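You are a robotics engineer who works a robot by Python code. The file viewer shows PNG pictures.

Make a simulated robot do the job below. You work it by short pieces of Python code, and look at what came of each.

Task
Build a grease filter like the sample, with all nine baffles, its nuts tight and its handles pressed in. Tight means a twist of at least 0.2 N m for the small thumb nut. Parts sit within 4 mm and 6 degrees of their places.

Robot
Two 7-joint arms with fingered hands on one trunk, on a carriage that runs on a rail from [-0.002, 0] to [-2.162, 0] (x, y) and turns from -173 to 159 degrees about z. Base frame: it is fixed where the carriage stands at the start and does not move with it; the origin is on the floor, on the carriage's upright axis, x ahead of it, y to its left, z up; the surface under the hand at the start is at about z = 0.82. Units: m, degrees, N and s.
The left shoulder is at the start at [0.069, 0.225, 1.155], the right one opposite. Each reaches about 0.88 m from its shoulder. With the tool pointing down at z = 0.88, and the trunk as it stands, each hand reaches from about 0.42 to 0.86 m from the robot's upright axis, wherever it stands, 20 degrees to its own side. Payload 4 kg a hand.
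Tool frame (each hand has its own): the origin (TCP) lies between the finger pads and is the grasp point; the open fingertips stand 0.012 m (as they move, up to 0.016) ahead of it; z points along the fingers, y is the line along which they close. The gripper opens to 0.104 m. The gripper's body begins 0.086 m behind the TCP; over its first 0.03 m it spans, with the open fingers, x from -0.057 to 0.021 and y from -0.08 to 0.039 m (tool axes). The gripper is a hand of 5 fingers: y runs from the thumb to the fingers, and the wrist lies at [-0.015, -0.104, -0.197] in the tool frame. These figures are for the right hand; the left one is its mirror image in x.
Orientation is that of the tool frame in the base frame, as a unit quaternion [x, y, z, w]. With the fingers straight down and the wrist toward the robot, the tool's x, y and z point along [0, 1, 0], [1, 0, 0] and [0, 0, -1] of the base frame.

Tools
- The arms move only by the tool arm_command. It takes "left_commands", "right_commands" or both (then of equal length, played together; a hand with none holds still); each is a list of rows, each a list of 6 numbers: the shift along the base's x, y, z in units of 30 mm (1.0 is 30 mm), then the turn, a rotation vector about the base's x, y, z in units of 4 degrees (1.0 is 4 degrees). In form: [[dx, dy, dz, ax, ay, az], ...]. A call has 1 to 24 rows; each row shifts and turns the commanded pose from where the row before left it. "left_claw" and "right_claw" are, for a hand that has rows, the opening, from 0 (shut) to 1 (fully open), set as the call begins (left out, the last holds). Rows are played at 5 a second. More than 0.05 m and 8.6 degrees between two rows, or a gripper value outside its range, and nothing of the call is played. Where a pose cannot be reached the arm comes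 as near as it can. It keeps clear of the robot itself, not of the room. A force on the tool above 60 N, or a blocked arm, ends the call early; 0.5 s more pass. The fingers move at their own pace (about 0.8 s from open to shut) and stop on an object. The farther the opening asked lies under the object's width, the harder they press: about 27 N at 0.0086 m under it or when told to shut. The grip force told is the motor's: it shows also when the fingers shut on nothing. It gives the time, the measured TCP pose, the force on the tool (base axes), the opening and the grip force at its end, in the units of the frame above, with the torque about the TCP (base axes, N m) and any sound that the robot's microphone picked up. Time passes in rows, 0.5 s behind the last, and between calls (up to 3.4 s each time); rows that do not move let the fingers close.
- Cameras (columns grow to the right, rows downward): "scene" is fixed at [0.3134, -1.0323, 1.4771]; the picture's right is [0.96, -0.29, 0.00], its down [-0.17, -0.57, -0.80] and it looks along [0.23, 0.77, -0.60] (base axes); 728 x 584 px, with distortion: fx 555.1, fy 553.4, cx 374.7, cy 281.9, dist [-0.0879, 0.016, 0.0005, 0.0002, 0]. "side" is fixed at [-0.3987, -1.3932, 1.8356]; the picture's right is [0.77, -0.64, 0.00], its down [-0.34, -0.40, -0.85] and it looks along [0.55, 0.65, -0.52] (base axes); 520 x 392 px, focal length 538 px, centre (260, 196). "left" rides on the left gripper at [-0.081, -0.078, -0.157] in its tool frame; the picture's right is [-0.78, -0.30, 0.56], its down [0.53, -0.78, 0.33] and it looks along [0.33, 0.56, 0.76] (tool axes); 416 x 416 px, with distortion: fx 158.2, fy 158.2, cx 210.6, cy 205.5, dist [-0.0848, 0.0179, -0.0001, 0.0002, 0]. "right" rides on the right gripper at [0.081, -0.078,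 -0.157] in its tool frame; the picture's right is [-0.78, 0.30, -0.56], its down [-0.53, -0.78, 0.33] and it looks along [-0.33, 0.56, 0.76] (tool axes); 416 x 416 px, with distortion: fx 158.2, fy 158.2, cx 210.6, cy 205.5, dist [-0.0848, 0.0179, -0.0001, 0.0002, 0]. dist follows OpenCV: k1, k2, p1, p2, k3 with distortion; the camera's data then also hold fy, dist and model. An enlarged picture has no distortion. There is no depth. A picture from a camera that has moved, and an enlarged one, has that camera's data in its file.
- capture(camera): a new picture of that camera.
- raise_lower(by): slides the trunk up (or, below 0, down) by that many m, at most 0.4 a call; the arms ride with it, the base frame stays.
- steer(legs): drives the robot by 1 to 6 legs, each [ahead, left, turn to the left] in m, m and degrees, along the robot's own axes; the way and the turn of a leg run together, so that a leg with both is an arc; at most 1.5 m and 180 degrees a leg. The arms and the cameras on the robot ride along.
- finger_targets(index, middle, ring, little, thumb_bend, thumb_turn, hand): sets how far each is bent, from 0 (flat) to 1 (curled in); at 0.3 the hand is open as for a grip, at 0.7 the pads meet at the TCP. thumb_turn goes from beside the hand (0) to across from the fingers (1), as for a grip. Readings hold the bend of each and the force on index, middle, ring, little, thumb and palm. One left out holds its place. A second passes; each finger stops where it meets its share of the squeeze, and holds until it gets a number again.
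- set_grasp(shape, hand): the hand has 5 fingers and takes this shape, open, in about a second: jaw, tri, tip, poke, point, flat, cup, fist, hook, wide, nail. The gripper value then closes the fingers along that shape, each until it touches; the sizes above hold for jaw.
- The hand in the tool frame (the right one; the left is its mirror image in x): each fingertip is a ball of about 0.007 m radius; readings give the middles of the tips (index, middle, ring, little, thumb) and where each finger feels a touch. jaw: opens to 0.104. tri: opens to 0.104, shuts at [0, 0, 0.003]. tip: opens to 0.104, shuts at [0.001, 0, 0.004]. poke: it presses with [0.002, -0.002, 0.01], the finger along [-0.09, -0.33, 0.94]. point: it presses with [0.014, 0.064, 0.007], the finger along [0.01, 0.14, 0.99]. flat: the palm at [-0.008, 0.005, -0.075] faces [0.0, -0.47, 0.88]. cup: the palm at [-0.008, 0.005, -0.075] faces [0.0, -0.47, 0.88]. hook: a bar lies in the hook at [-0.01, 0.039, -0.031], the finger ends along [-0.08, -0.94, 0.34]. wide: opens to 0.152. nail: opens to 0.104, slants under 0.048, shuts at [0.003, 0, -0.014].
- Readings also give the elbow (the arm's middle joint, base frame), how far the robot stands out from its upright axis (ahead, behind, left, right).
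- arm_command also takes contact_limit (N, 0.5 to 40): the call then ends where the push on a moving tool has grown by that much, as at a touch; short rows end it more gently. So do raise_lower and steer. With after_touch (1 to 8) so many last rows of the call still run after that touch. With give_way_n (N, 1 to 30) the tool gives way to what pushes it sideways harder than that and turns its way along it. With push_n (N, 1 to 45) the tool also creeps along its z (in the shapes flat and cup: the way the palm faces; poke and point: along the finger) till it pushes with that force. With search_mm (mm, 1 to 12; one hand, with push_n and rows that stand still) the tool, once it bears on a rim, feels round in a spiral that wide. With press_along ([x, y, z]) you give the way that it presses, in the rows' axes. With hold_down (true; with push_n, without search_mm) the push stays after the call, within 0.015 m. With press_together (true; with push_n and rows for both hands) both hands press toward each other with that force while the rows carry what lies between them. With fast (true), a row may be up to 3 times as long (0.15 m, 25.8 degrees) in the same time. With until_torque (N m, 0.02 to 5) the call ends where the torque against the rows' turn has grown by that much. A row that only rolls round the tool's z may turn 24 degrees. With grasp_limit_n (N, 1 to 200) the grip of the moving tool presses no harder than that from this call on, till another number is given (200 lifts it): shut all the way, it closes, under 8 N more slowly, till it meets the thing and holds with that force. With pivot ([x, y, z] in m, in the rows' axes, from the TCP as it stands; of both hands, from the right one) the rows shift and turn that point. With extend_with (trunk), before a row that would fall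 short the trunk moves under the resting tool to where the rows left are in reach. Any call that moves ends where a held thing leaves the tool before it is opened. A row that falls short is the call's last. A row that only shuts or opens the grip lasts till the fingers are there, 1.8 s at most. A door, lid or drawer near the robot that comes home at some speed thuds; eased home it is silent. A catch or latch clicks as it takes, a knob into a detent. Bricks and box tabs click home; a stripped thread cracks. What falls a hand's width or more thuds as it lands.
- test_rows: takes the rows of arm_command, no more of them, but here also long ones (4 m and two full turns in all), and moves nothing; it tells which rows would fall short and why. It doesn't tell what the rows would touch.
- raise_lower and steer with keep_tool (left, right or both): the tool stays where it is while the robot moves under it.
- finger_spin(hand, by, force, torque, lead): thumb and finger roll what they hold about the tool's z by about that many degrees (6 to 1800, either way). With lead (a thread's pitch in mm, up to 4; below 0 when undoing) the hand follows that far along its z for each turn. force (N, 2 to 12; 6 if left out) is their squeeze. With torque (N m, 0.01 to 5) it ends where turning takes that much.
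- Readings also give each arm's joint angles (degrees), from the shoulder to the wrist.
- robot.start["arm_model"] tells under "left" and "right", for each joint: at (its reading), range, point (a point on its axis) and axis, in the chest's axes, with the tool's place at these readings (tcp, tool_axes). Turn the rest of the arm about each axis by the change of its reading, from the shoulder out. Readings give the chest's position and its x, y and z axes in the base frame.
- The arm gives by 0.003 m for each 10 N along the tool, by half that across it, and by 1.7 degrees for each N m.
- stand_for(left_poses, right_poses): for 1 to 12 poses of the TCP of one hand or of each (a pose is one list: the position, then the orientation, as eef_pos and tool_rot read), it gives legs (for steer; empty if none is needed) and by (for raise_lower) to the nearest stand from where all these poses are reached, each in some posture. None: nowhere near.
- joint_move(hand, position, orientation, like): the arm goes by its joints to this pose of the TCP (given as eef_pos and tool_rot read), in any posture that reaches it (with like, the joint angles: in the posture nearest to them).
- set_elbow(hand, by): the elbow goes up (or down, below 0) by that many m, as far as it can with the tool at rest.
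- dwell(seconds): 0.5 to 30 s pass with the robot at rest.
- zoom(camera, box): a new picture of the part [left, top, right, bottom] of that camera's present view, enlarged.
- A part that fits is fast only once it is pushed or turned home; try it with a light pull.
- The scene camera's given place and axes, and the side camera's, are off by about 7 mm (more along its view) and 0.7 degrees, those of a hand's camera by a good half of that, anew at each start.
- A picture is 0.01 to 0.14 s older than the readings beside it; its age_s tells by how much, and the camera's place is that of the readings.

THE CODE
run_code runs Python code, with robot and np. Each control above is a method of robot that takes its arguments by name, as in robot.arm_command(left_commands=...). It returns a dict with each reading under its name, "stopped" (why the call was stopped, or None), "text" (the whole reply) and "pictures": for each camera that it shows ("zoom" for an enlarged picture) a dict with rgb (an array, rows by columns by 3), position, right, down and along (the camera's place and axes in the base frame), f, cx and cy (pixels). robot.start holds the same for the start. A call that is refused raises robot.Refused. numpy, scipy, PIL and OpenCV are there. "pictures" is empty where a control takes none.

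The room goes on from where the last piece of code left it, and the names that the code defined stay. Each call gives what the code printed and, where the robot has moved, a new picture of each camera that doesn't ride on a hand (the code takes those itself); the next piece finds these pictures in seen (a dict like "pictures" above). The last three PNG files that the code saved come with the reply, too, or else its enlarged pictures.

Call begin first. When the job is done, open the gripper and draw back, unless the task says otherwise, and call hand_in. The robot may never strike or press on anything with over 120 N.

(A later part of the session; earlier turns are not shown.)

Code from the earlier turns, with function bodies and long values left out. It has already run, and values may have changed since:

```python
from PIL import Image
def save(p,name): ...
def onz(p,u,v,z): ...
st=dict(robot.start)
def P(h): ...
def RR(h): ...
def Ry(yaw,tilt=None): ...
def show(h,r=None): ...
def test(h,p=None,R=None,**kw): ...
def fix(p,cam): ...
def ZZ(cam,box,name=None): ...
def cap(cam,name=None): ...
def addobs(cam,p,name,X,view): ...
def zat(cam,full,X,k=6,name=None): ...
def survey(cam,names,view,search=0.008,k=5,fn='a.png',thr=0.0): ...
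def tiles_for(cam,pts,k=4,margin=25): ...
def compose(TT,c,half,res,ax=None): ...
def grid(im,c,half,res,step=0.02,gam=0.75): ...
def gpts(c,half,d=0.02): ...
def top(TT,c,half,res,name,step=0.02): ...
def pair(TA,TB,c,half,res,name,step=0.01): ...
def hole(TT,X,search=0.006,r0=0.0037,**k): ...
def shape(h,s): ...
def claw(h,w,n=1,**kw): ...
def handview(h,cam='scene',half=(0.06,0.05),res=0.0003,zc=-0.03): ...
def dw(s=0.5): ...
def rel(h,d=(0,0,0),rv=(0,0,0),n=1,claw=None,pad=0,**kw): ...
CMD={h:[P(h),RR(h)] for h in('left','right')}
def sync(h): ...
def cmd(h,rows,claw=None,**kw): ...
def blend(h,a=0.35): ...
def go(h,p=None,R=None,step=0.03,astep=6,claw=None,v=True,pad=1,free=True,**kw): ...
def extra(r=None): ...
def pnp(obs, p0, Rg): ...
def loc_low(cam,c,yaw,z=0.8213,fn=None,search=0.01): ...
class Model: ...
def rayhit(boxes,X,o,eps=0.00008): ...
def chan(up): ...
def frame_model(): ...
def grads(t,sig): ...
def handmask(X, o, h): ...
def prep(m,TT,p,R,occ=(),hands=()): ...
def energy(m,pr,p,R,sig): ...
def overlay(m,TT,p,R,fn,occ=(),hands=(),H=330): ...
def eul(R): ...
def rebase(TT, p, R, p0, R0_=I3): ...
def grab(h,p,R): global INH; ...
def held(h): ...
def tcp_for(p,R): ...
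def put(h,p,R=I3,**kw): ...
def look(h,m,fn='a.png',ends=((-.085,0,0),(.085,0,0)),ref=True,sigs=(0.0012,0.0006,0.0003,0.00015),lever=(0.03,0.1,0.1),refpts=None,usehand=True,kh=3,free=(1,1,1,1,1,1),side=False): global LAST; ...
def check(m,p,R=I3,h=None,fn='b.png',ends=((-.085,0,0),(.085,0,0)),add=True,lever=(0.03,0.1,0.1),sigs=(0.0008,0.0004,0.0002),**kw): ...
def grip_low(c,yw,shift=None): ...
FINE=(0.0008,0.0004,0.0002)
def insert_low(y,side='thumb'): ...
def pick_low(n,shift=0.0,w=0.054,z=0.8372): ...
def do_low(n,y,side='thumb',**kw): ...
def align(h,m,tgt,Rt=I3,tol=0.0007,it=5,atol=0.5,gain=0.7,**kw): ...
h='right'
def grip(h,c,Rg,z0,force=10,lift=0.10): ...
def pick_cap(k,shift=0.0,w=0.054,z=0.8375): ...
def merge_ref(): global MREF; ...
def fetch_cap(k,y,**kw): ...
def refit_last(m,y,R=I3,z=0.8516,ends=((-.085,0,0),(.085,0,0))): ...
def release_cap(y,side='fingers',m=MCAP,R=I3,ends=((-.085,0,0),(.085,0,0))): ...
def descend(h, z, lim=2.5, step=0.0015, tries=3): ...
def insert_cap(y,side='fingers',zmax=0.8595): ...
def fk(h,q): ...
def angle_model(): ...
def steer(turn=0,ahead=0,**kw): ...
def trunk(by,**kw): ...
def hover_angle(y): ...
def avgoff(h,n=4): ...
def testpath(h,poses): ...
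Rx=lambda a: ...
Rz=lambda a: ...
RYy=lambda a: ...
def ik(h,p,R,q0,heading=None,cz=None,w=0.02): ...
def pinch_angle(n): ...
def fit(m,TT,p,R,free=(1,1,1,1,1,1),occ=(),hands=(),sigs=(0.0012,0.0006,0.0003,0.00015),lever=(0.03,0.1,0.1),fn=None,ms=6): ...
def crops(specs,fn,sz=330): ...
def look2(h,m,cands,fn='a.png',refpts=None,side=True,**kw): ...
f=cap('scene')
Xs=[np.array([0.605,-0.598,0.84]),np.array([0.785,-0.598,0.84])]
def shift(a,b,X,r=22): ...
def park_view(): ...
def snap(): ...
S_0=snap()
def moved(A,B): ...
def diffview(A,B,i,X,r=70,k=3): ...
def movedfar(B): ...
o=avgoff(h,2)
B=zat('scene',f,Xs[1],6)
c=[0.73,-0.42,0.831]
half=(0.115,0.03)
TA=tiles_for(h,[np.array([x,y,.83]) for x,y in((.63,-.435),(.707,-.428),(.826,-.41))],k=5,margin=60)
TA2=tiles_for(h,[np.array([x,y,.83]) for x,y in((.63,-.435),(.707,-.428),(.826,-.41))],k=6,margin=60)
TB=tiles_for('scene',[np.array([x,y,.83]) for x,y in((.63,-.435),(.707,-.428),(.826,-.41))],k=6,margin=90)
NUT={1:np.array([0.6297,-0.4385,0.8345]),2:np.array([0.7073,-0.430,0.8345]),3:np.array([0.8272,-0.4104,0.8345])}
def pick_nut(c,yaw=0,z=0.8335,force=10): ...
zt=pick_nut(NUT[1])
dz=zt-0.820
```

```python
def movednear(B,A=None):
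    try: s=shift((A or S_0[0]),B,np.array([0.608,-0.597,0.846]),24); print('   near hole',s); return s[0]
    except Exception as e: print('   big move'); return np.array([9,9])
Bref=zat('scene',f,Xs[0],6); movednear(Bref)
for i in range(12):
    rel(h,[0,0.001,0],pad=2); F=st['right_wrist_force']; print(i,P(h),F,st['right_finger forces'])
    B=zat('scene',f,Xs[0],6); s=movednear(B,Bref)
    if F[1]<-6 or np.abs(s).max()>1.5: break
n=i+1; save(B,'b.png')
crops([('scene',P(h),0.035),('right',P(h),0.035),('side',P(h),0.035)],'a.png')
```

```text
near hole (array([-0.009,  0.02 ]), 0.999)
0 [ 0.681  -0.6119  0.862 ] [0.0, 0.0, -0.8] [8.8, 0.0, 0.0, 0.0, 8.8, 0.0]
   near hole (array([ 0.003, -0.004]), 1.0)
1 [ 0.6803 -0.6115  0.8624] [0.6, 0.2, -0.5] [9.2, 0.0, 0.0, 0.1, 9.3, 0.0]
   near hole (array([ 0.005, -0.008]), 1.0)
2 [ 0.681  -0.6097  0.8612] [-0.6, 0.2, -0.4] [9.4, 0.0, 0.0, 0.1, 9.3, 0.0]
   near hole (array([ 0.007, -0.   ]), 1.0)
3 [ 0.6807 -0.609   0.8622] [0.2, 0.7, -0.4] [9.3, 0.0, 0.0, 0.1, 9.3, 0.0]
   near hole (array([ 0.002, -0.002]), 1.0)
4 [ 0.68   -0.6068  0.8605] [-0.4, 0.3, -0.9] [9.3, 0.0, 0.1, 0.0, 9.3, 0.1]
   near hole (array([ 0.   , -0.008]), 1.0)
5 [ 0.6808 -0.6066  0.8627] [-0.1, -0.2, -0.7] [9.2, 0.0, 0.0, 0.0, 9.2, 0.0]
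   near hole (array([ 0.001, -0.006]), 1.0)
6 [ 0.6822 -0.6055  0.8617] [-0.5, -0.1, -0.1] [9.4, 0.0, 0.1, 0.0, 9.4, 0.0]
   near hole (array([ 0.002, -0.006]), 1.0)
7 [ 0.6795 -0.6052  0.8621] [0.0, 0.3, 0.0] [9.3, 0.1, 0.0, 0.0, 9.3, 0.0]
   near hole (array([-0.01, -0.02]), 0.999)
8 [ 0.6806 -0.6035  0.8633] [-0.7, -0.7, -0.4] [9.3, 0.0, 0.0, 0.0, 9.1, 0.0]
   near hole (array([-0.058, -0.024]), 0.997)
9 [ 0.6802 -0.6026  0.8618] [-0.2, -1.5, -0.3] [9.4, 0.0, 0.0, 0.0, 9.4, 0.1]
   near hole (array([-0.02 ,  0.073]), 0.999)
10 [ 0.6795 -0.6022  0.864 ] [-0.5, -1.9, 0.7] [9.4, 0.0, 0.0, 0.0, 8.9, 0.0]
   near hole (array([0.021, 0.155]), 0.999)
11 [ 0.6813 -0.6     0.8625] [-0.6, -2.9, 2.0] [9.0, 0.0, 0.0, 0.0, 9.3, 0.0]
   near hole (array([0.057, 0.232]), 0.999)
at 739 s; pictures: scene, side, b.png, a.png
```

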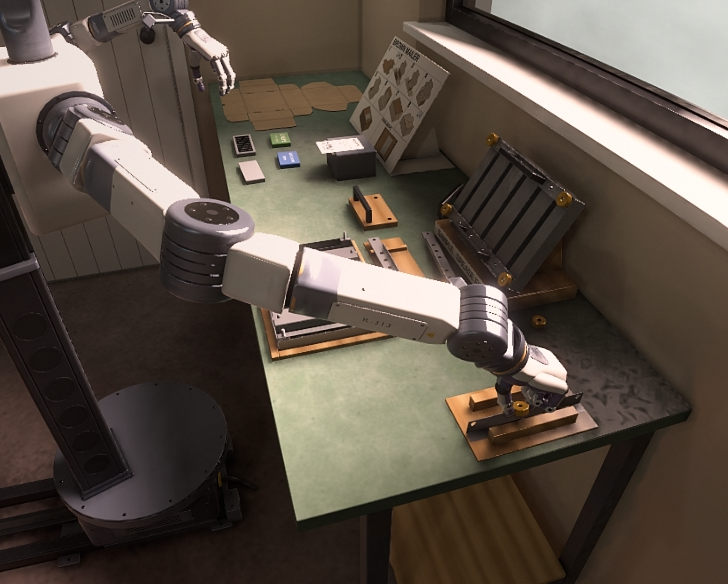

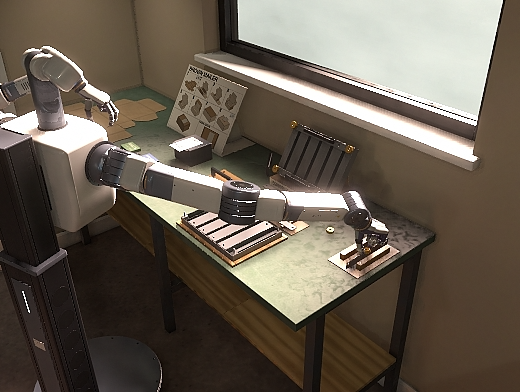

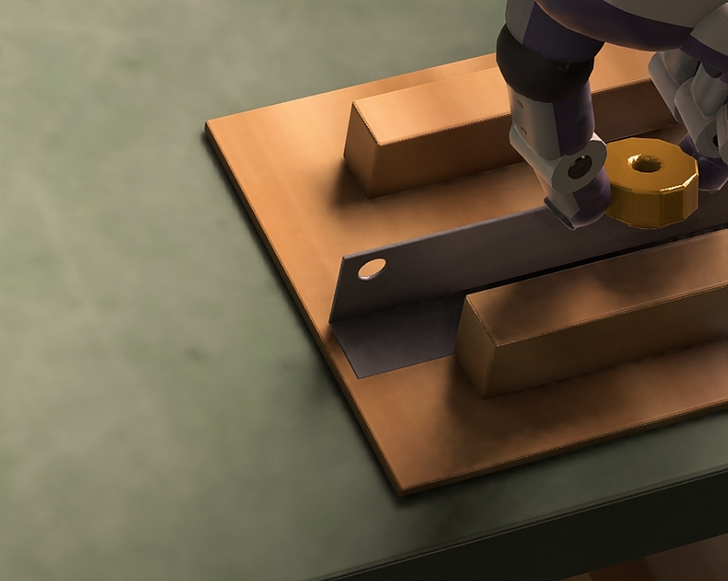

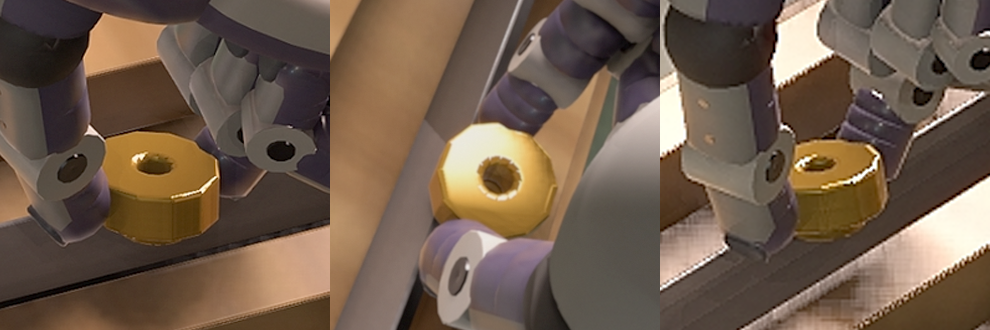

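```python
rel(h,[0,-0.008,0.002],n=2,pad=1); sync(h)
go(h,[0.68,-0.60,0.89],step=0.01,v=False)
go(h,[0.68,-0.5965,0.885],Ry(-90),v=False)
go(h,[0.68,-0.5965,0.872],step=0.005); dw(2)
Bref=zat('scene',f,Xs[0],6); movednear(Bref)
for i in range(14):
    rel(h,[0,0,-0.0008],pad=2); F=st['right_wrist_force']; print(i,P(h),F,st['right_finger forces'])
    B=zat('scene',f,Xs[0],6); s=movednear(B,Bref)
    if F[2]>4 or np.abs(s).max()>1.5: break
dw(2); B=zat('scene',f,Xs[0],6); s=movednear(B,Bref); show(h)
crops([('scene',P(h),0.035),('right',P(h),0.035),('side',P(h),0.035)],'a.png')
rel(h,[0,0,0.02],n=3,pad=1);
```

```text
right t 745.3 p [ 0.6793 -0.5981  0.8733] ypr [-89.8   0.2  -0. ] F [-0.2, 0.2, 0.2] T [0.0, 0.05, -0.01] w 0.0201 gf 10.2 ff [8.3, 0.1, 0.0, 0.0, 8.4, 0.0] stop None
   near hole (array([ 0.006, -0.03 ]), 0.993)
0 [ 0.6795 -0.598   0.8737] [-0.5, -0.3, -1.2] [8.5, 0.1, 0.1, 0.0, 8.4, 0.1]
   near hole (array([ 0.003, -0.005]), 1.0)
1 [ 0.6807 -0.5969  0.8714] [-0.2, 0.4, -1.2] [8.4, 0.0, 0.0, 0.0, 8.4, 0.0]
   near hole (array([ 0.002, -0.005]), 1.0)
2 [ 0.6807 -0.5971  0.8712] [0.7, -0.5, -0.6] [8.4, 0.0, 0.0, 0.1, 8.4, 0.0]
   near hole (array([ 0.004, -0.006]), 1.0)
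3 [ 0.6792 -0.5973  0.8701] [-0.1, -0.7, -1.2] [8.4, 0.1, 0.0, 0.1, 8.5, 0.0]
   near hole (array([ 0.008, -0.002]), 1.0)
4 [ 0.6798 -0.597   0.8685] [0.1, -0.3, -0.2] [9.7, 0.1, 0.1, 0.0, 9.6, 0.0]
   near hole (array([ 0.011, -0.005]), 1.0)
5 [ 0.6795 -0.5966  0.8693] [-0.8, -0.1, 0.3] [9.0, 0.0, 0.0, 0.0, 8.9, 0.0]
   near hole (array([ 0.006, -0.006]), 1.0)
6 [ 0.6795 -0.5967  0.8692] [-1.6, 0.4, 0.5] [9.1, 0.0, 0.1, 0.1, 9.0, 0.1]
   near hole (array([ 0.012, -0.01 ]), 1.0)
7 [ 0.6789 -0.5965  0.8662] [0.1, 1.1, -0.2] [9.0, 0.0, 0.0, 0.0, 9.0, 0.0]
   near hole (array([ 0.006, -0.007]), 1.0)
8 [ 0.6799 -0.5969  0.8658] [0.9, -0.4, -1.1] [9.1, 0.1, 0.1, 0.0, 9.2, 0.0]
   near hole (array([ 0.011, -0.011]), 1.0)
9 [ 0.6799 -0.597   0.8656] [-0.9, -0.6, 0.2] [9.1, 0.0, 0.0, 0.0, 9.1, 0.1]
   near hole (array([ 0.012, -0.012]), 0.999)
10 [ 0.6794 -0.5975  0.8637] [0.2, -0.2, 1.2] [9.3, 0.0, 0.1, 0.0, 9.3, 0.0]
   near hole (array([-0.041, -0.003]), 0.998)
11 [ 0.6792 -0.5973  0.8638] [0.4, -0.3, 2.0] [9.9, 0.0, 0.0, 0.1, 9.6, 0.0]
   near hole (array([-0.005,  0.089]), 0.999)
12 [ 0.6796 -0.5975  0.8634] [-0.8, -0.1, 4.1] [10.1, 0.1, 0.1, 0.0, 10.1, 0.0]
   near hole (array([0.039, 0.168]), 0.999)
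   near hole (array([0.076, 0.225]), 0.998)
right t 758.8 p [ 0.6794 -0.5974  0.8635] ypr [-89.8   0.1  -0. ] F [-0.1, 0.5, 2.2] T [0.0, -0.01, 0.02] w 0.0202 gf 10.1 ff [9.3, 0.1, 0.0, 0.0, 9.6, 0.0] stop None
at 760 s; pictures: scene, side, a.png
```

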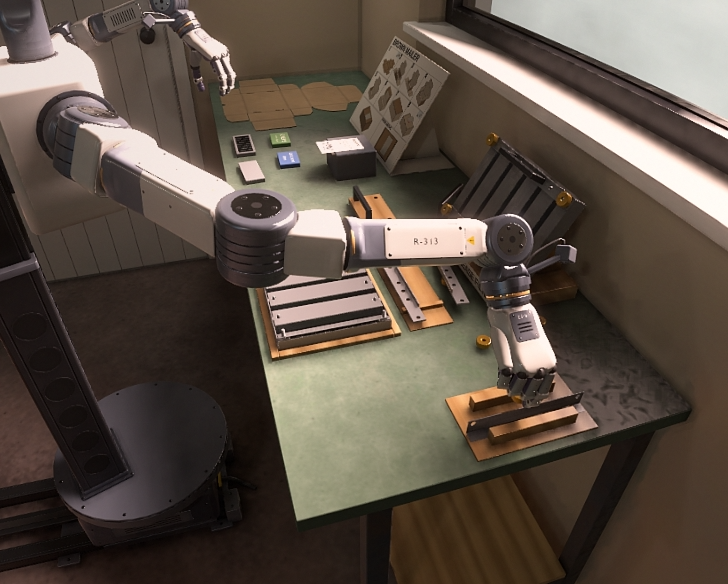

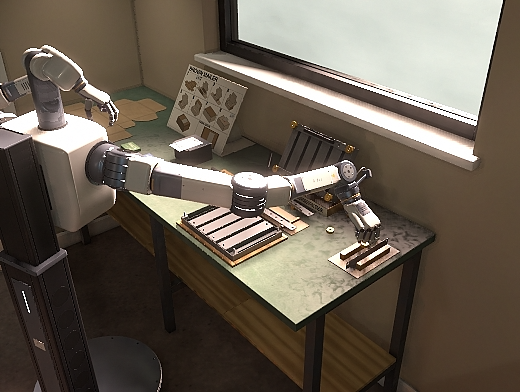

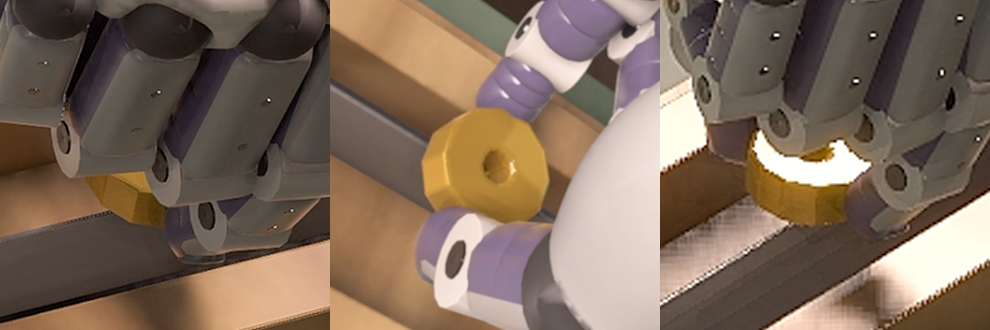

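```python
go(h,[0.66,-0.55,0.91],v=False); go(h,[0.6297,-0.4385,0.90],Ry(0),v=False)
go(h,[0.6297,-0.4385,0.845],step=0.015,v=False)
r=go(h,[0.6297,-0.4385,0.828],step=0.0015,contact_limit=2.5); claw(h,0.04,4); go(h,[0.6297,-0.4385,0.90],step=0.015,v=False)
def resid():
    B=snap()
    try: print('RESID near',shift(S_0[0],B[0],np.array([0.608,-0.597,0.846]),24),'far',shift(S_0[1],B[1],np.array([0.784,-0.597,0.846]),24))
    except Exception as e: print('RESID big')
    return B
# thumb alone on the outer face, index far off beyond the block
go(h,[0.695,-0.62,0.90],Ry(-90),claw=0.075/0.104,v=False,grasp_limit_n=200); print(st['right_fingertips'])
ft=np.array(st['right_fingertips']); yT=-0.596+0.007+0.006+ft[4,1]
go(h,[0.695,yT,0.868],step=0.01,v=False)
r=go(h,[0.695,yT,0.850],step=0.002,contact_limit=2.5,free=False); dw(3); resid()
r=cmd(h,[[0,-0.03/0.03,0,0,0,0]]); show(h); print(st['right_fingertips'][4]); B=resid(); save(B[1],'a.png')
r=cmd(h,[[0,0.03/0.03,0,0,0,0]]); sync(h); dw(4); show(h); resid();
```

```text
right t 768.5 p [ 0.6288 -0.4374  0.8334] ypr [-0.2 -0.2 -0. ] F [1.2, 0.6, 0.7] T [0.01, -0.04, 0.0] w 0.02 gf 10.0 ff [9.5, 0.0, 0.0, 0.1, 9.2, 0.1] stop stopped in row 12 (right hand): the force on the tool changed by as much as was asked; the commanded pose now lies on the row's line, as far along as the tool got
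[[0.0002, 0.0441, 0.0033], [-0.0093, -0.0042, -0.0477], [-0.0245, -0.0072, -0.0568], [-0.0367, -0.0079, -0.0621], [-0.0006, -0.0449, 0.003]]
right t 778.5 p [ 0.6949 -0.6263  0.8491] ypr [-89.9   0.1   0.3] F [0.0, 0.2, 0.4] T [0.01, 0.0, 0.02] w 0.0742 gf 0.0 ff [0.0, 0.1, 0.0, 0.1, 0.1, 0.0] stop None
RESID near (array([ 0.002, -0.024]), 0.997) far (array([-0.044, -0.105]), 0.977)
!! off by [0.0047 0.009  0.0007]
right t 782.4 p [ 0.6997 -0.6489  0.8507] ypr [-89.3   0.2   0.7] F [-2.7, 18.1, 1.0] T [0.04, -0.01, 0.09] w 0.0811 gf 0.1 ff [0.0, 0.1, 0.0, 0.1, 17.7, 0.0] stop None
[-0.0011, -0.0582, 0.0012]
RESID big
right t 787.9 p [ 0.6955 -0.6282  0.8507] ypr [-89.8   0.2   0.5] F [-1.0, 0.3, 0.0] T [-0.02, -0.03, -0.02] w 0.0745 gf 0.1 ff [0.0, 0.0, 0.1, 0.1, 0.0, 0.1] stop None
RESID near (array([ 0.007, -0.028]), 0.996) far (array([ 0.902, -0.308]), 0.585)
at 788 s; pictures: scene, side, a.png
```

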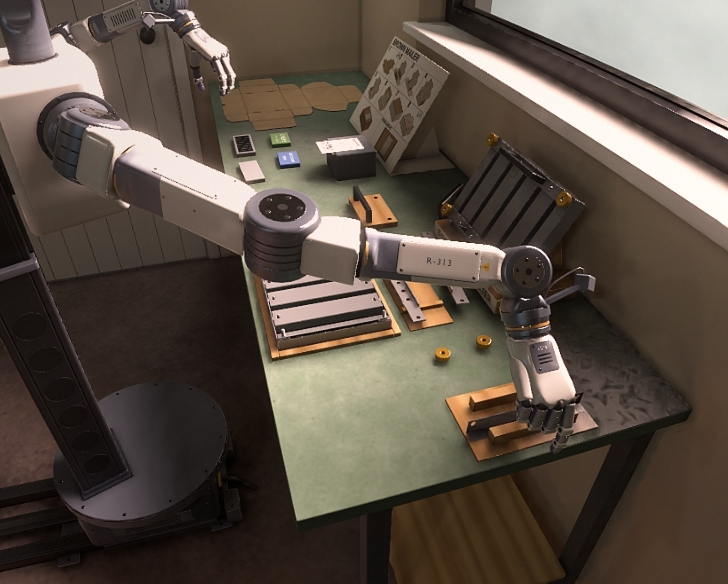

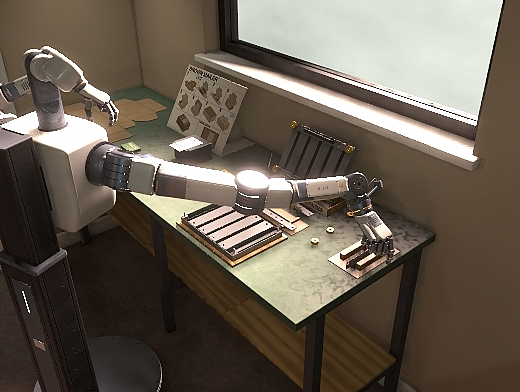

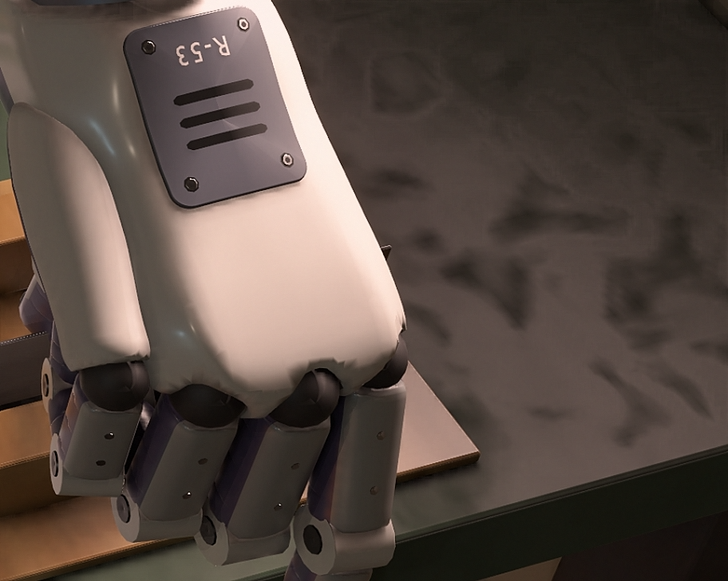

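```python
go(h,[0.695,-0.62,0.91],step=0.015,v=False)
go(h,[0.50,-0.30,0.92],Ry(-60),claw=0.004/0.104,v=False)
go(h,[0.466,-0.2374,0.866],Ry(-90),step=0.015,v=False); dw(4)
Xc=[np.array([0.369,-0.257,0.8516]),np.array([0.563,-0.257,0.8516])]
def snapc(): return [zat('scene',f,X,6) for X in Xc]
C0=snapc()
for i in range(12):
    rel(h,[0,0,-0.0006],pad=2); ff=st['right_finger forces']; C=snapc()
    print(i,P(h)[2],ff,[shift(a,b,X,16) for a,b,X in zip(C0,C,Xc)])
    if max(ff)>3: break
dw(2); C=snapc(); print([shift(a,b,X,16) for a,b,X in zip(C0,C,Xc)])
rel(h,[0,0,0.0006*(i+1)],pad=0)
for k in range(4):
    C=snapc(); print(st['time'],[shift(a,b,X,16) for a,b,X in zip(C0,C,Xc)]); dw(0.7)
save(C[0],'a.png')
```

```text
0 0.8668 [0.0, 0.1, 0.0, 0.1, 0.0, 0.1] [(array([0.005, 0.007]), 1.0), (array([-0.001,  0.001]), 1.0)]
1 0.8669 [0.0, 0.1, 0.0, 0.0, 0.0, 0.0] [(array([0.005, 0.019]), 1.0), (array([-0.001,  0.002]), 1.0)]
2 0.8631 [0.1, 0.1, 0.0, 0.0, 0.1, 0.0] [(array([0.002, 0.006]), 1.0), (array([0.001, 0.   ]), 1.0)]
3 0.8628 [0.3, 0.0, 0.0, 0.0, 1.8, 0.0] [(array([-0.02 , -0.085]), 0.988), (array([-0.031, -0.119]), 0.981)]
4 0.8637 [1.4, 0.0, 0.0, 0.0, 0.5, 0.0] [(array([0.004, 0.015]), 0.999), (array([0.01 , 0.013]), 1.0)]
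5 0.8639 [1.5, 0.0, 0.0, 0.1, 1.0, 0.1] [(array([0.005, 0.003]), 0.999), (array([0.005, 0.008]), 1.0)]
6 0.8642 [3.5, 0.1, 0.0, 0.0, 2.2, 0.1] [(array([-0.007, -0.011]), 0.999), (array([-0.004, -0.01 ]), 0.999)]
[(array([0.   , 0.043]), 0.998), (array([0.024, 0.076]), 0.998)]
807.0 [(array([-0.006,  0.027]), 0.999), (array([0.023, 0.069]), 0.999)]
807.7 [(array([-0.006,  0.024]), 0.999), (array([0.023, 0.069]), 0.999)]
808.4 [(array([-0.009,  0.017]), 0.999), (array([0.024, 0.068]), 0.999)]
809.1 [(array([-0.005,  0.025]), 0.999), (array([0.021, 0.066]), 0.999)]
at 810 s; pictures: scene, side, a.png
```

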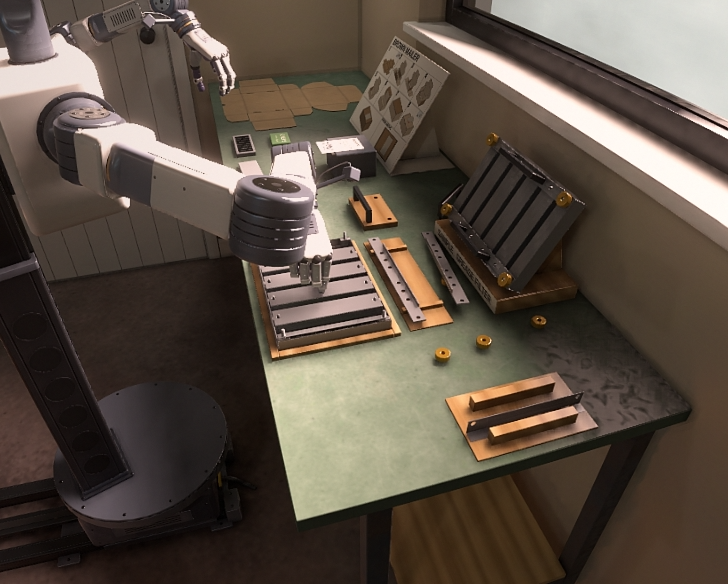

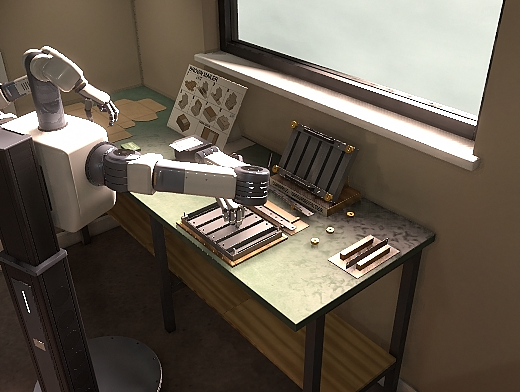

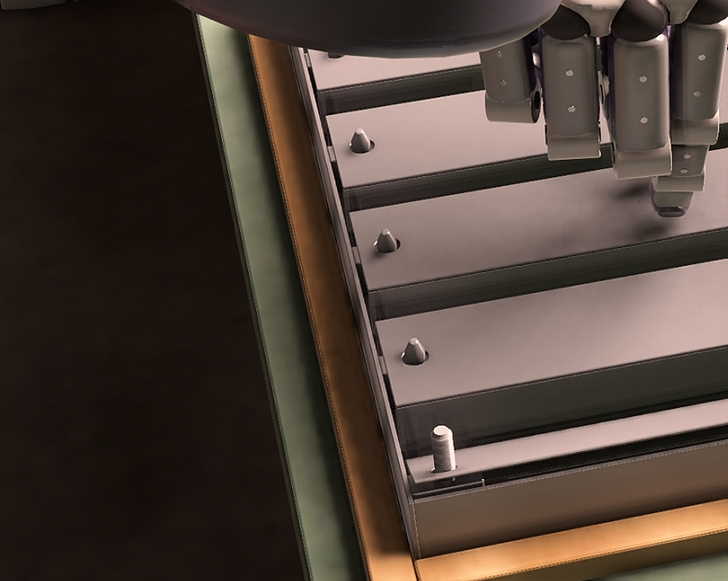

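```python
import time, inspect
h='right'
rel(h,[0,0,0.06],n=3)
show(h)
print(Xs)
```

```text
right t 811.0 p [ 0.4634 -0.2389  0.9262] ypr [-90.   0.  -0.] F [-0.6, -0.2, -0.7] T [-0.01, 0.01, -0.01] w 0.004 gf 0.1 ff [0.0, 0.0, 0.1, 0.0, 0.1, 0.1] stop None
[array([ 0.605, -0.598,  0.84 ]), array([ 0.785, -0.598,  0.84 ])]
at 811 s; pictures: scene, side
```

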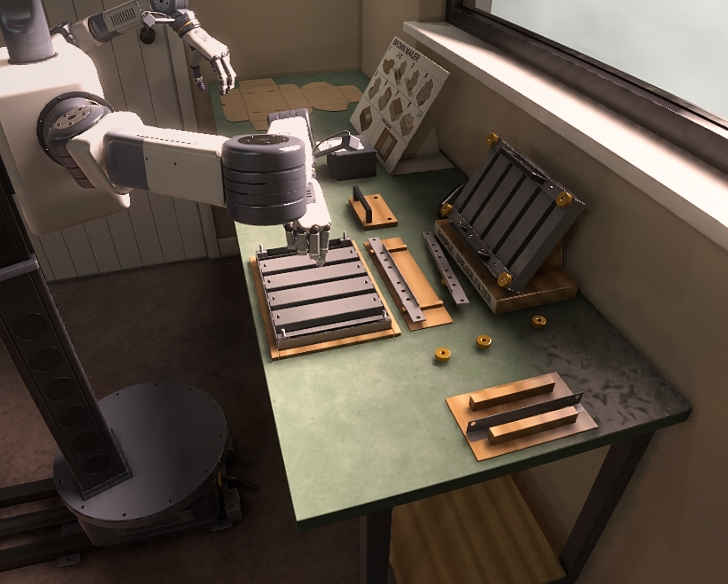

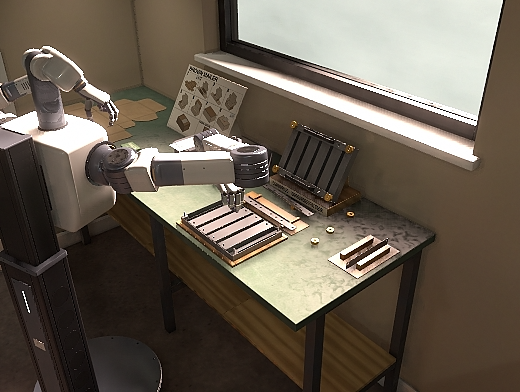

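```python
f=cap('scene')
a=zat('scene',f,np.array([0.62,-0.60,0.835]),6,'a.png')
b=zat('scene',f,np.array([0.77,-0.60,0.835]),6,'b.png')
c=zat('scene',f,np.array([0.66,-0.435,0.83]),6,'c.png')
resid()
```

```text
RESID near (array([-0.026,  0.019]), 0.999) far (array([-0.033, -0.021]), 0.998)
at 811 s; pictures: a.png, b.png, c.png
```

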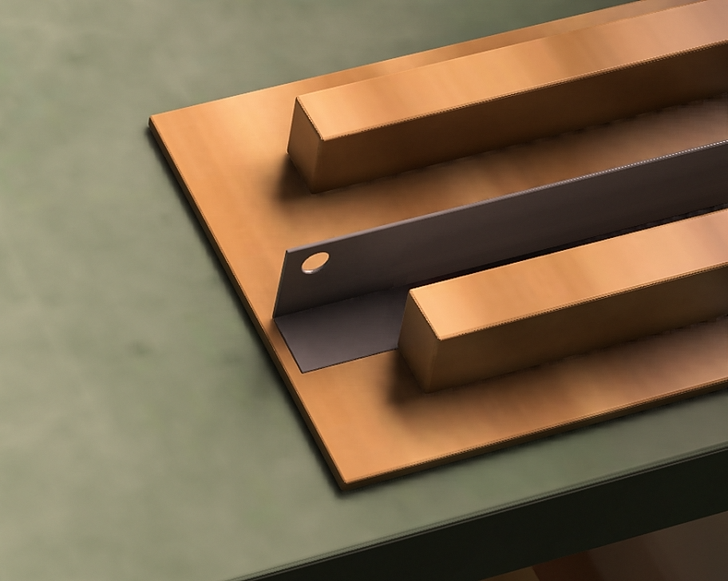

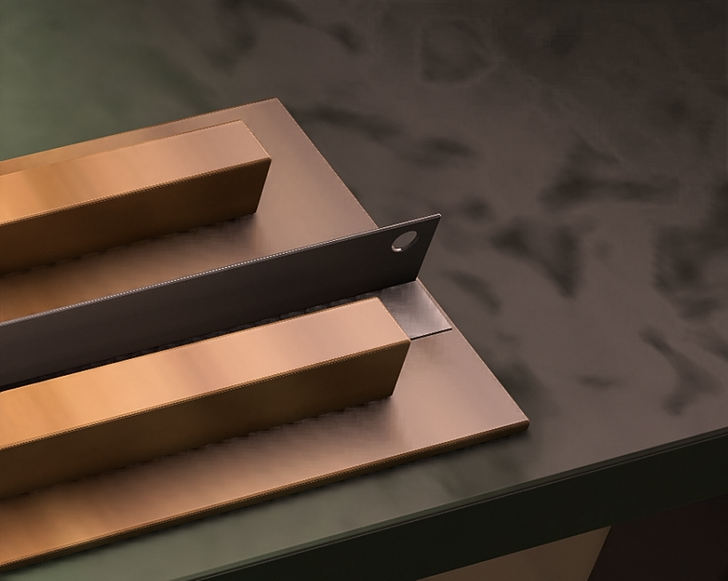

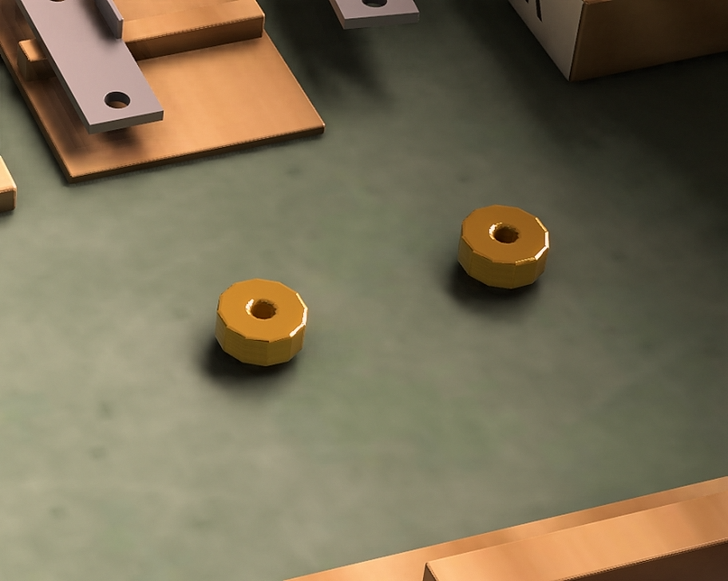

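```python
a=zat('scene',f,np.array([0.6186,-0.31,0.837]),6,'a.png')
b=zat('scene',f,np.array([0.6186,-0.12,0.837]),6,'b.png')
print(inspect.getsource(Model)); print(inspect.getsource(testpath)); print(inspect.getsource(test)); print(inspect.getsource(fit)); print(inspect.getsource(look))
testpath(h,[([0.6186,-0.21,0.95],Ry(0)),([0.6186,-0.21,0.838],Ry(0)),([0.6186,-0.21,0.95],Ry(0)),([0.60,-0.45,1.03],Ry(0)),([0.62,-0.55,1.03],Rx(-45)*Ry(0)),([0.64,-0.61,1.03],Rx(-90)*Ry(0)),([0.64,-0.61,0.97],Rx(-90)*Ry(0)),([0.64,-0.55,0.97],Rx(-100)*Ry(0))])
```

```text
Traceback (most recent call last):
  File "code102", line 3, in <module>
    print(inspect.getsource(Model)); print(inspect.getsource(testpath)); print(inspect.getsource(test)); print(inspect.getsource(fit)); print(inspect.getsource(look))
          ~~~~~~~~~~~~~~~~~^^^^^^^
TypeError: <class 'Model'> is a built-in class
at 811 s; pictures: a.png, b.png
```

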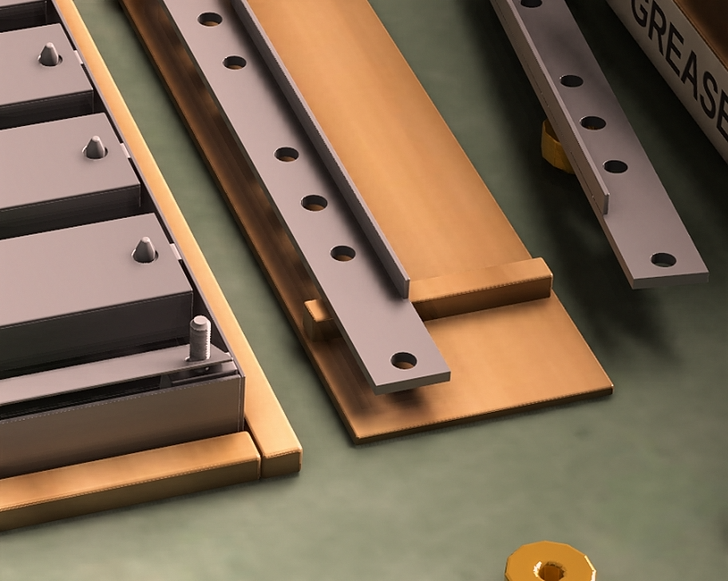

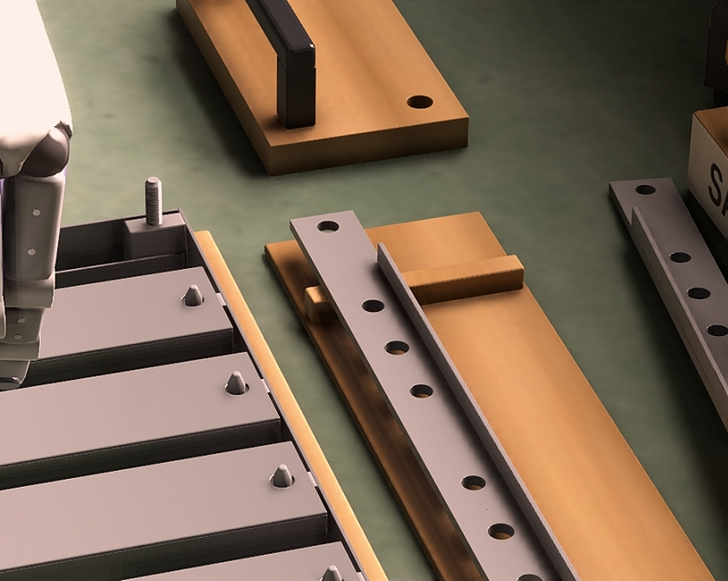

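```python
print(FINE)
testpath(h,[([0.6186,-0.21,0.95],Ry(0)),([0.6186,-0.21,0.838],Ry(0)),([0.6186,-0.21,0.95],Ry(0)),([0.60,-0.45,1.03],Ry(0)),([0.62,-0.55,1.03],Rx(-45)*Ry(0)),([0.64,-0.61,1.03],Rx(-90)*Ry(0)),([0.64,-0.61,0.97],Rx(-90)*Ry(0)),([0.64,-0.55,0.97],Rx(-100)*Ry(0))])
```

```text
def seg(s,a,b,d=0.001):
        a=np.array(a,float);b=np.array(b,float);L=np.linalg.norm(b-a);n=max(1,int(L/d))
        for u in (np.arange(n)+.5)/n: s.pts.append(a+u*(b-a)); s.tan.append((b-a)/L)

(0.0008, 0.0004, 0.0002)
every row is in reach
at 811 s; pictures: scene, side
```

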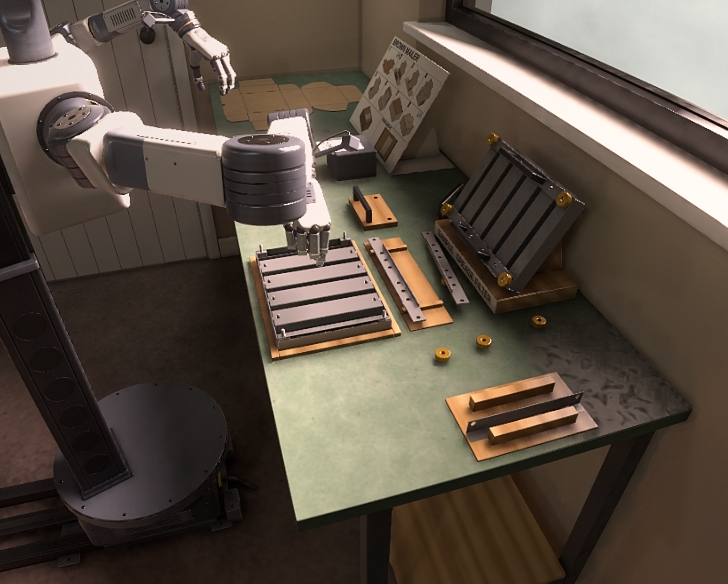

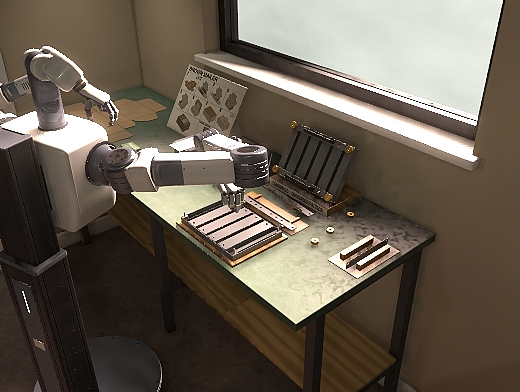

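```python
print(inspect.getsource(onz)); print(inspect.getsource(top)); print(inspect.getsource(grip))
for uv in [(376,384),(450,373),(404,360),(343,254),(314,203),(287,154),(234,63),(210,20),(409,298)]: print(uv,onz(a,uv,0.837))
for z in (0.843,0.845,0.847): print(z,onz(a,(409,280),z),onz(b,(380,244),z))
for uv in [(291,219),(354,210),(329,227),(373,306),(397,348),(422,391),(474,483),(501,532)]: print(uv,onz(b,uv,0.837))
Image.fromarray(a['rgb'][250:420,330:500]).resize((680,680),Image.BICUBIC).save('a.png')
```

```text
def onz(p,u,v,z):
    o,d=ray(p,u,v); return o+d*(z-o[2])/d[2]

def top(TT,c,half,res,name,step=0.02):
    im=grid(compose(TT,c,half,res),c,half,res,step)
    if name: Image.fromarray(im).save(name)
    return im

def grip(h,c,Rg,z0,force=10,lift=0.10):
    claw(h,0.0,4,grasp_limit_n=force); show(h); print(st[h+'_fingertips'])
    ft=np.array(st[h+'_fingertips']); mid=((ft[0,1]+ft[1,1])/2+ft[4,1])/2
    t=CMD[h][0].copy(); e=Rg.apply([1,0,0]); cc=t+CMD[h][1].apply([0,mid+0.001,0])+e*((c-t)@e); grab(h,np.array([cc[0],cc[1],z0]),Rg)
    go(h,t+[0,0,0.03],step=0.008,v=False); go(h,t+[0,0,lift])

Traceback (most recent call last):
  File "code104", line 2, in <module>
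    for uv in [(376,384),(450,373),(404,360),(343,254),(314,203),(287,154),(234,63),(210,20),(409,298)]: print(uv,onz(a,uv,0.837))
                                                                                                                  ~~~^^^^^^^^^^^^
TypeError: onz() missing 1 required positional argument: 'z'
at 811 s; pictures: none, as the robot has not moved
```

```python
for uv in [(376,384),(450,373),(404,360),(343,254),(314,203),(287,154),(234,63),(210,20),(409,298)]: print(uv,onz(a,*uv,0.837))
for z in (0.843,0.845,0.847): print(z,onz(a,409,280,z),onz(b,380,244,z))
for uv in [(291,219),(354,210),(329,227),(373,306),(397,348),(422,391),(474,483),(501,532)]: print(uv,onz(b,*uv,0.837))
Image.fromarray(a['rgb'][250:420,330:500]).resize((680,680),Image.BICUBIC).save('a.png')
```

```text
(376, 384) [ 0.6071 -0.3527  0.837 ]
(450, 373) [ 0.6301 -0.3542  0.837 ]
(404, 360) [ 0.619  -0.3447  0.837 ]
(343, 254) [ 0.6187 -0.2915  0.837 ]
(314, 203) [ 0.6187 -0.2643  0.837 ]
(287, 154) [ 0.6189 -0.2373  0.837 ]
(234, 63) [ 0.6185 -0.1838  0.837 ]
(210, 20) [ 0.6186 -0.1572  0.837 ]
(409, 298) [ 0.6309 -0.3176  0.837 ]
0.843 [ 0.631  -0.3162  0.843 ] [ 0.6303 -0.1012  0.843 ]
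0.845 [ 0.63   -0.3185  0.845 ] [ 0.6293 -0.1042  0.845 ]
0.847 [ 0.6291 -0.3207  0.847 ] [ 0.6283 -0.1071  0.847 ]
(291, 219) [ 0.6073 -0.0674  0.837 ]
(354, 210) [ 0.6312 -0.0679  0.837 ]
(329, 227) [ 0.619  -0.0764  0.837 ]
(373, 306) [ 0.6187 -0.1299  0.837 ]
(397, 348) [ 0.6188 -0.1569  0.837 ]
(422, 391) [ 0.619  -0.1836  0.837 ]
(474, 483) [ 0.6189 -0.2375  0.837 ]
(501, 532) [ 0.6187 -0.2645  0.837 ]
at 811 s; pictures: a.png
```

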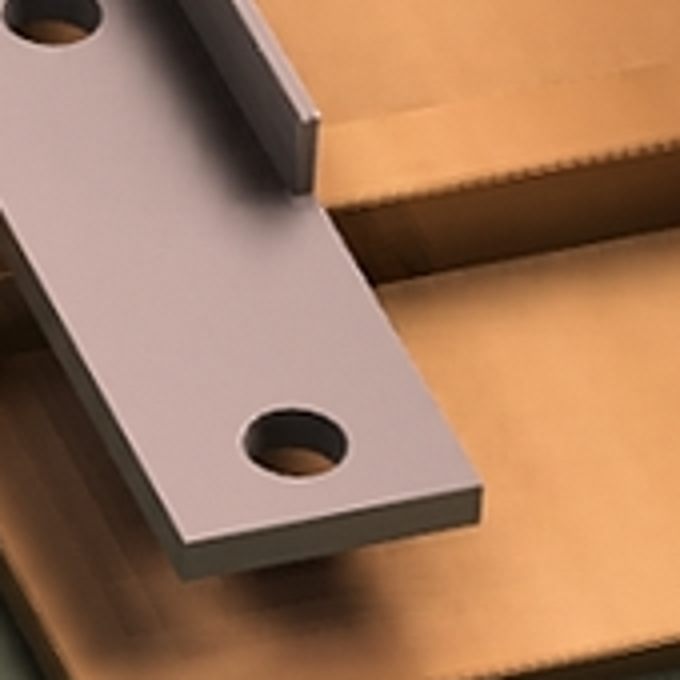

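```python
m=Model()
m.extr([(-.012,0),(.012,0),(.012,-.003),(-.012,-.003)],-.143,.143)
m.extr([(-.012,0.0001),(-.0105,0.0001),(-.0105,.007),(-.012,.007)],-.107,.107)
for x in(.135,.081,.054,.027):
    for s in(-1,1): m.circ((s*x,0,0),0.0037)
m.box(np.array([-.143,-.012,-.003]),np.array([.143,.012,0])); m.box(np.array([-.107,-.012,0]),np.array([.107,-.0105,.007]))
MBAR=m.done()
BE=((-.12,0,0),(0,0,0),(.12,0,0))
shape(h,'jaw')
go(h,[0.6186,-0.2104-0.011,0.93],Ry(0),claw=0.045/0.104)
print(st[h+'_fingertips'])
pb,Rb=check(MBAR,np.array([0.6187,-0.2104,0.837]),Rz(90),h=h,ends=BE,add=False,lever=(0.14,0.02,0.14),fn='b.png')
```

```text
right t 816.2 p [ 0.6175 -0.2203  0.9298] ypr [-0.2 -0.2 -0. ] F [0.1, 0.4, 1.0] T [0.03, -0.01, 0.0] w 0.044 gf 0.1 ff [0.1, 0.0, 0.0, 0.0, 0.0, 0.0] stop None
[[0.0056, 0.03, 0.0046], [-0.0105, 0.0294, 0.0031], [-0.0273, 0.0298, 0.0001], [-0.0428, 0.0316, -0.0116], [-0.0007, -0.0299, 0.0021]]
seated [ 0.618  -0.2118  0.8382] [ 0.36  0.17 89.93] 1.16
at 816 s; pictures: scene, side, b.png
```

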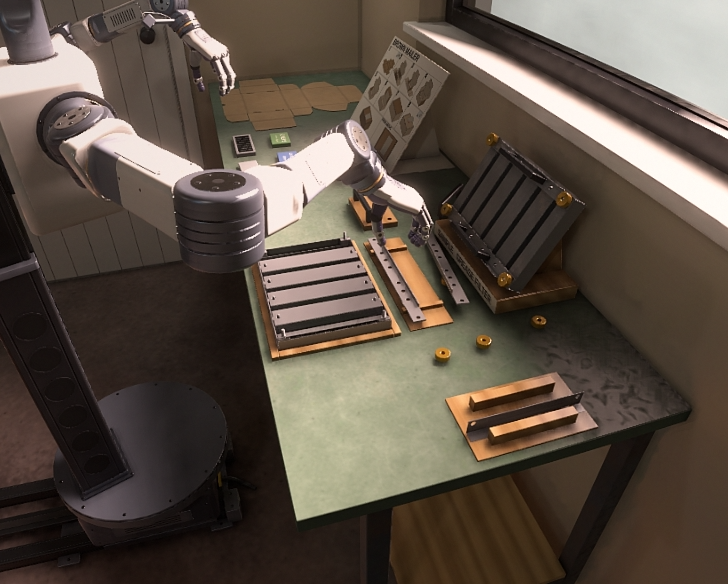

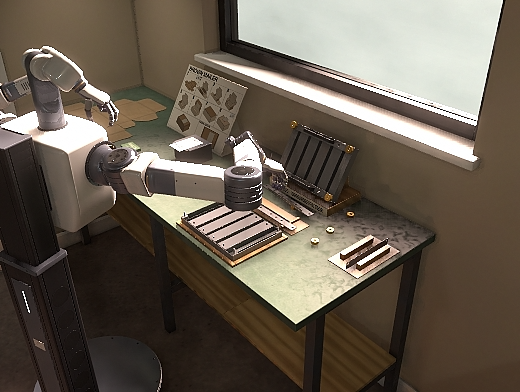

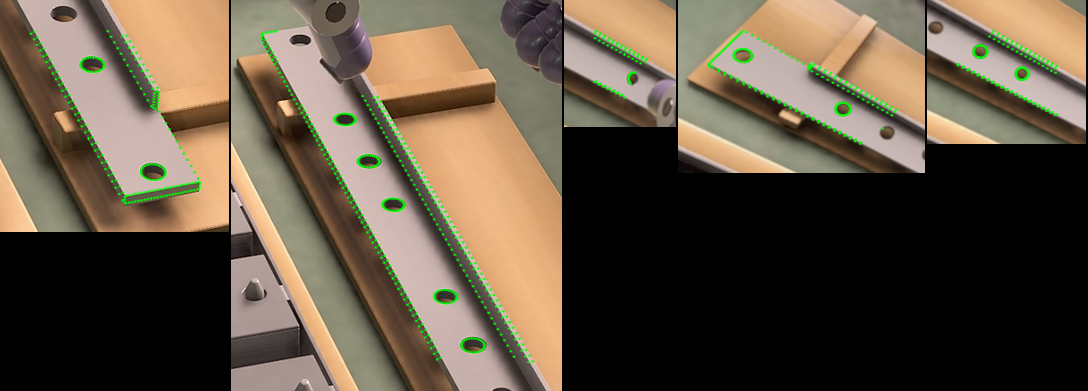

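```python
BAR1=(pb.copy(),Rb)
shape(h,'tri')
go(h,[0.618,-0.2118+0.002,0.865],Ry(0),claw=0.038/0.104,step=0.015,v=False)
o=avgoff(h,2); print(o)
dw(1.5); F0=np.array(st[h+'_wrist_force']); print('F0',F0)
r=go(h,np.array([0.618,-0.2098,0.839])-o,step=0.003,contact_limit=3,free=False)
claw(h,0.0,4,grasp_limit_n=14); show(h); print(st[h+'_fingertips'])
crops([('scene',[0.618,-0.21,0.84],0.04),(h,[0.618,-0.21,0.84],0.04),('side',[0.618,-0.21,0.84],0.04)],'a.png')
```

```text
[[ 0.0007 -0.0005 -0.0015]
 [-0.0007 -0.0006 -0.0017]]
[ 0.     -0.0006 -0.0016]
F0 [0.7 0.1 0.2]
right t 825.3 p [ 0.6175 -0.2094  0.8393] ypr [ 0.  0. -0.] F [0.3, 0.1, -0.1] T [-0.02, 0.02, 0.03] w 0.039 gf 0.0 ff [0.0, 0.0, 0.0, 0.0, 0.0, 0.0] stop None
right t 827.4 p [ 0.6174 -0.2094  0.8395] ypr [ 0.  -0.2 -0. ] F [0.4, 0.7, -0.1] T [-0.01, -0.02, 0.04] w 0.0203 gf 14.3 ff [6.3, 5.5, 0.1, 0.1, 12.0, 0.0] stop None
[[0.0083, 0.0159, 0.0042], [-0.0087, 0.0165, 0.0034], [-0.0255, -0.0068, -0.0629], [-0.0366, -0.0074, -0.0676], [0.0012, -0.0177, 0.0025]]
at 827 s; pictures: scene, side, a.png
```

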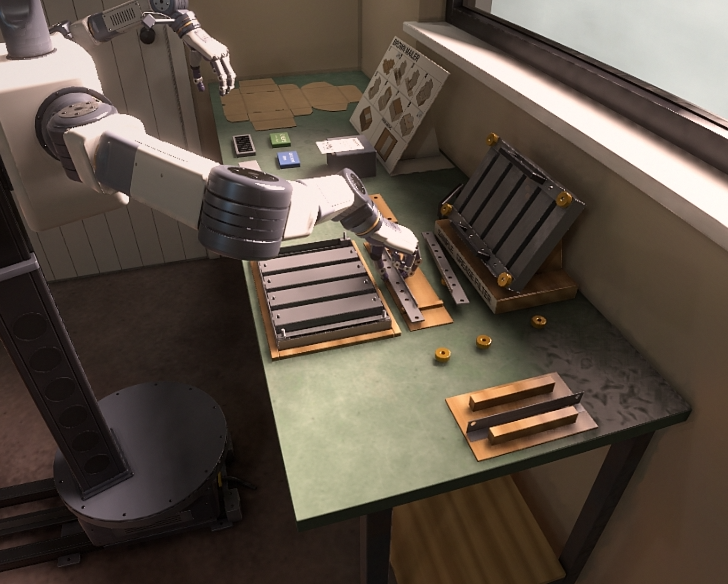

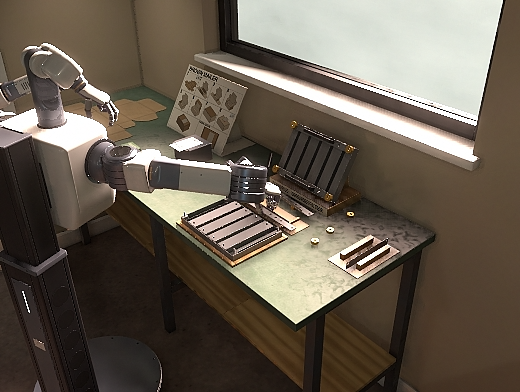

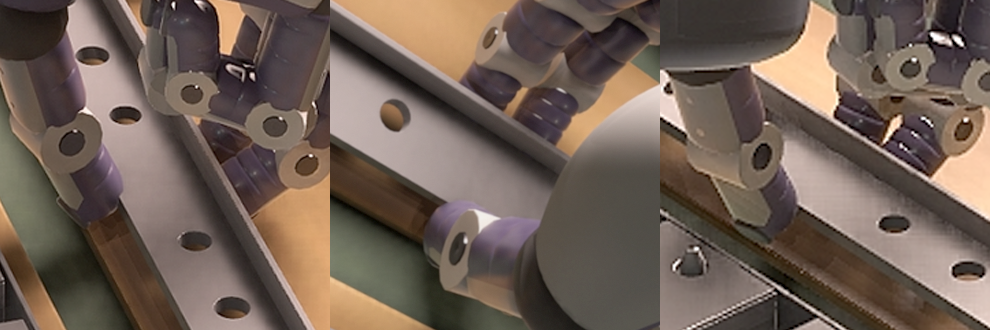

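```python
CMD[h][0]=CMD[h][0]+o*0
grab(h,pb+[-0.0007,0,0],Rb)
t=CMD[h][0].copy()
go(h,t+[0,0,0.02],step=0.005,v=False); go(h,t+[0,0,0.07])
dw(3); print(st[h+'_wrist_force'],st[h+'_wrist_torque'] if h+'_wrist_torque' in st else '')
p,R=look(h,MBAR,ends=BE,lever=(0.14,0.02,0.14),ref=False)
```

```text
right t 829.8 p [ 0.6174 -0.2085  0.912 ] ypr [-0.2 -0.2 -0. ] F [-0.1, 0.0, -1.5] T [-0.04, 0.04, -0.01] w 0.0203 gf 14.2 ff [6.4, 5.7, 0.0, 0.0, 12.1, 0.1] stop None
[0.4, -1.5, -0.6] [0.04, 0.02, 0.04]
part [ 0.6181 -0.2082  0.9081] [ 0.47  1.29 89.6 ] q 1.08 vs guess [ 0.9  3.4 -0.6]
at 833 s; pictures: scene, side, a.png
```

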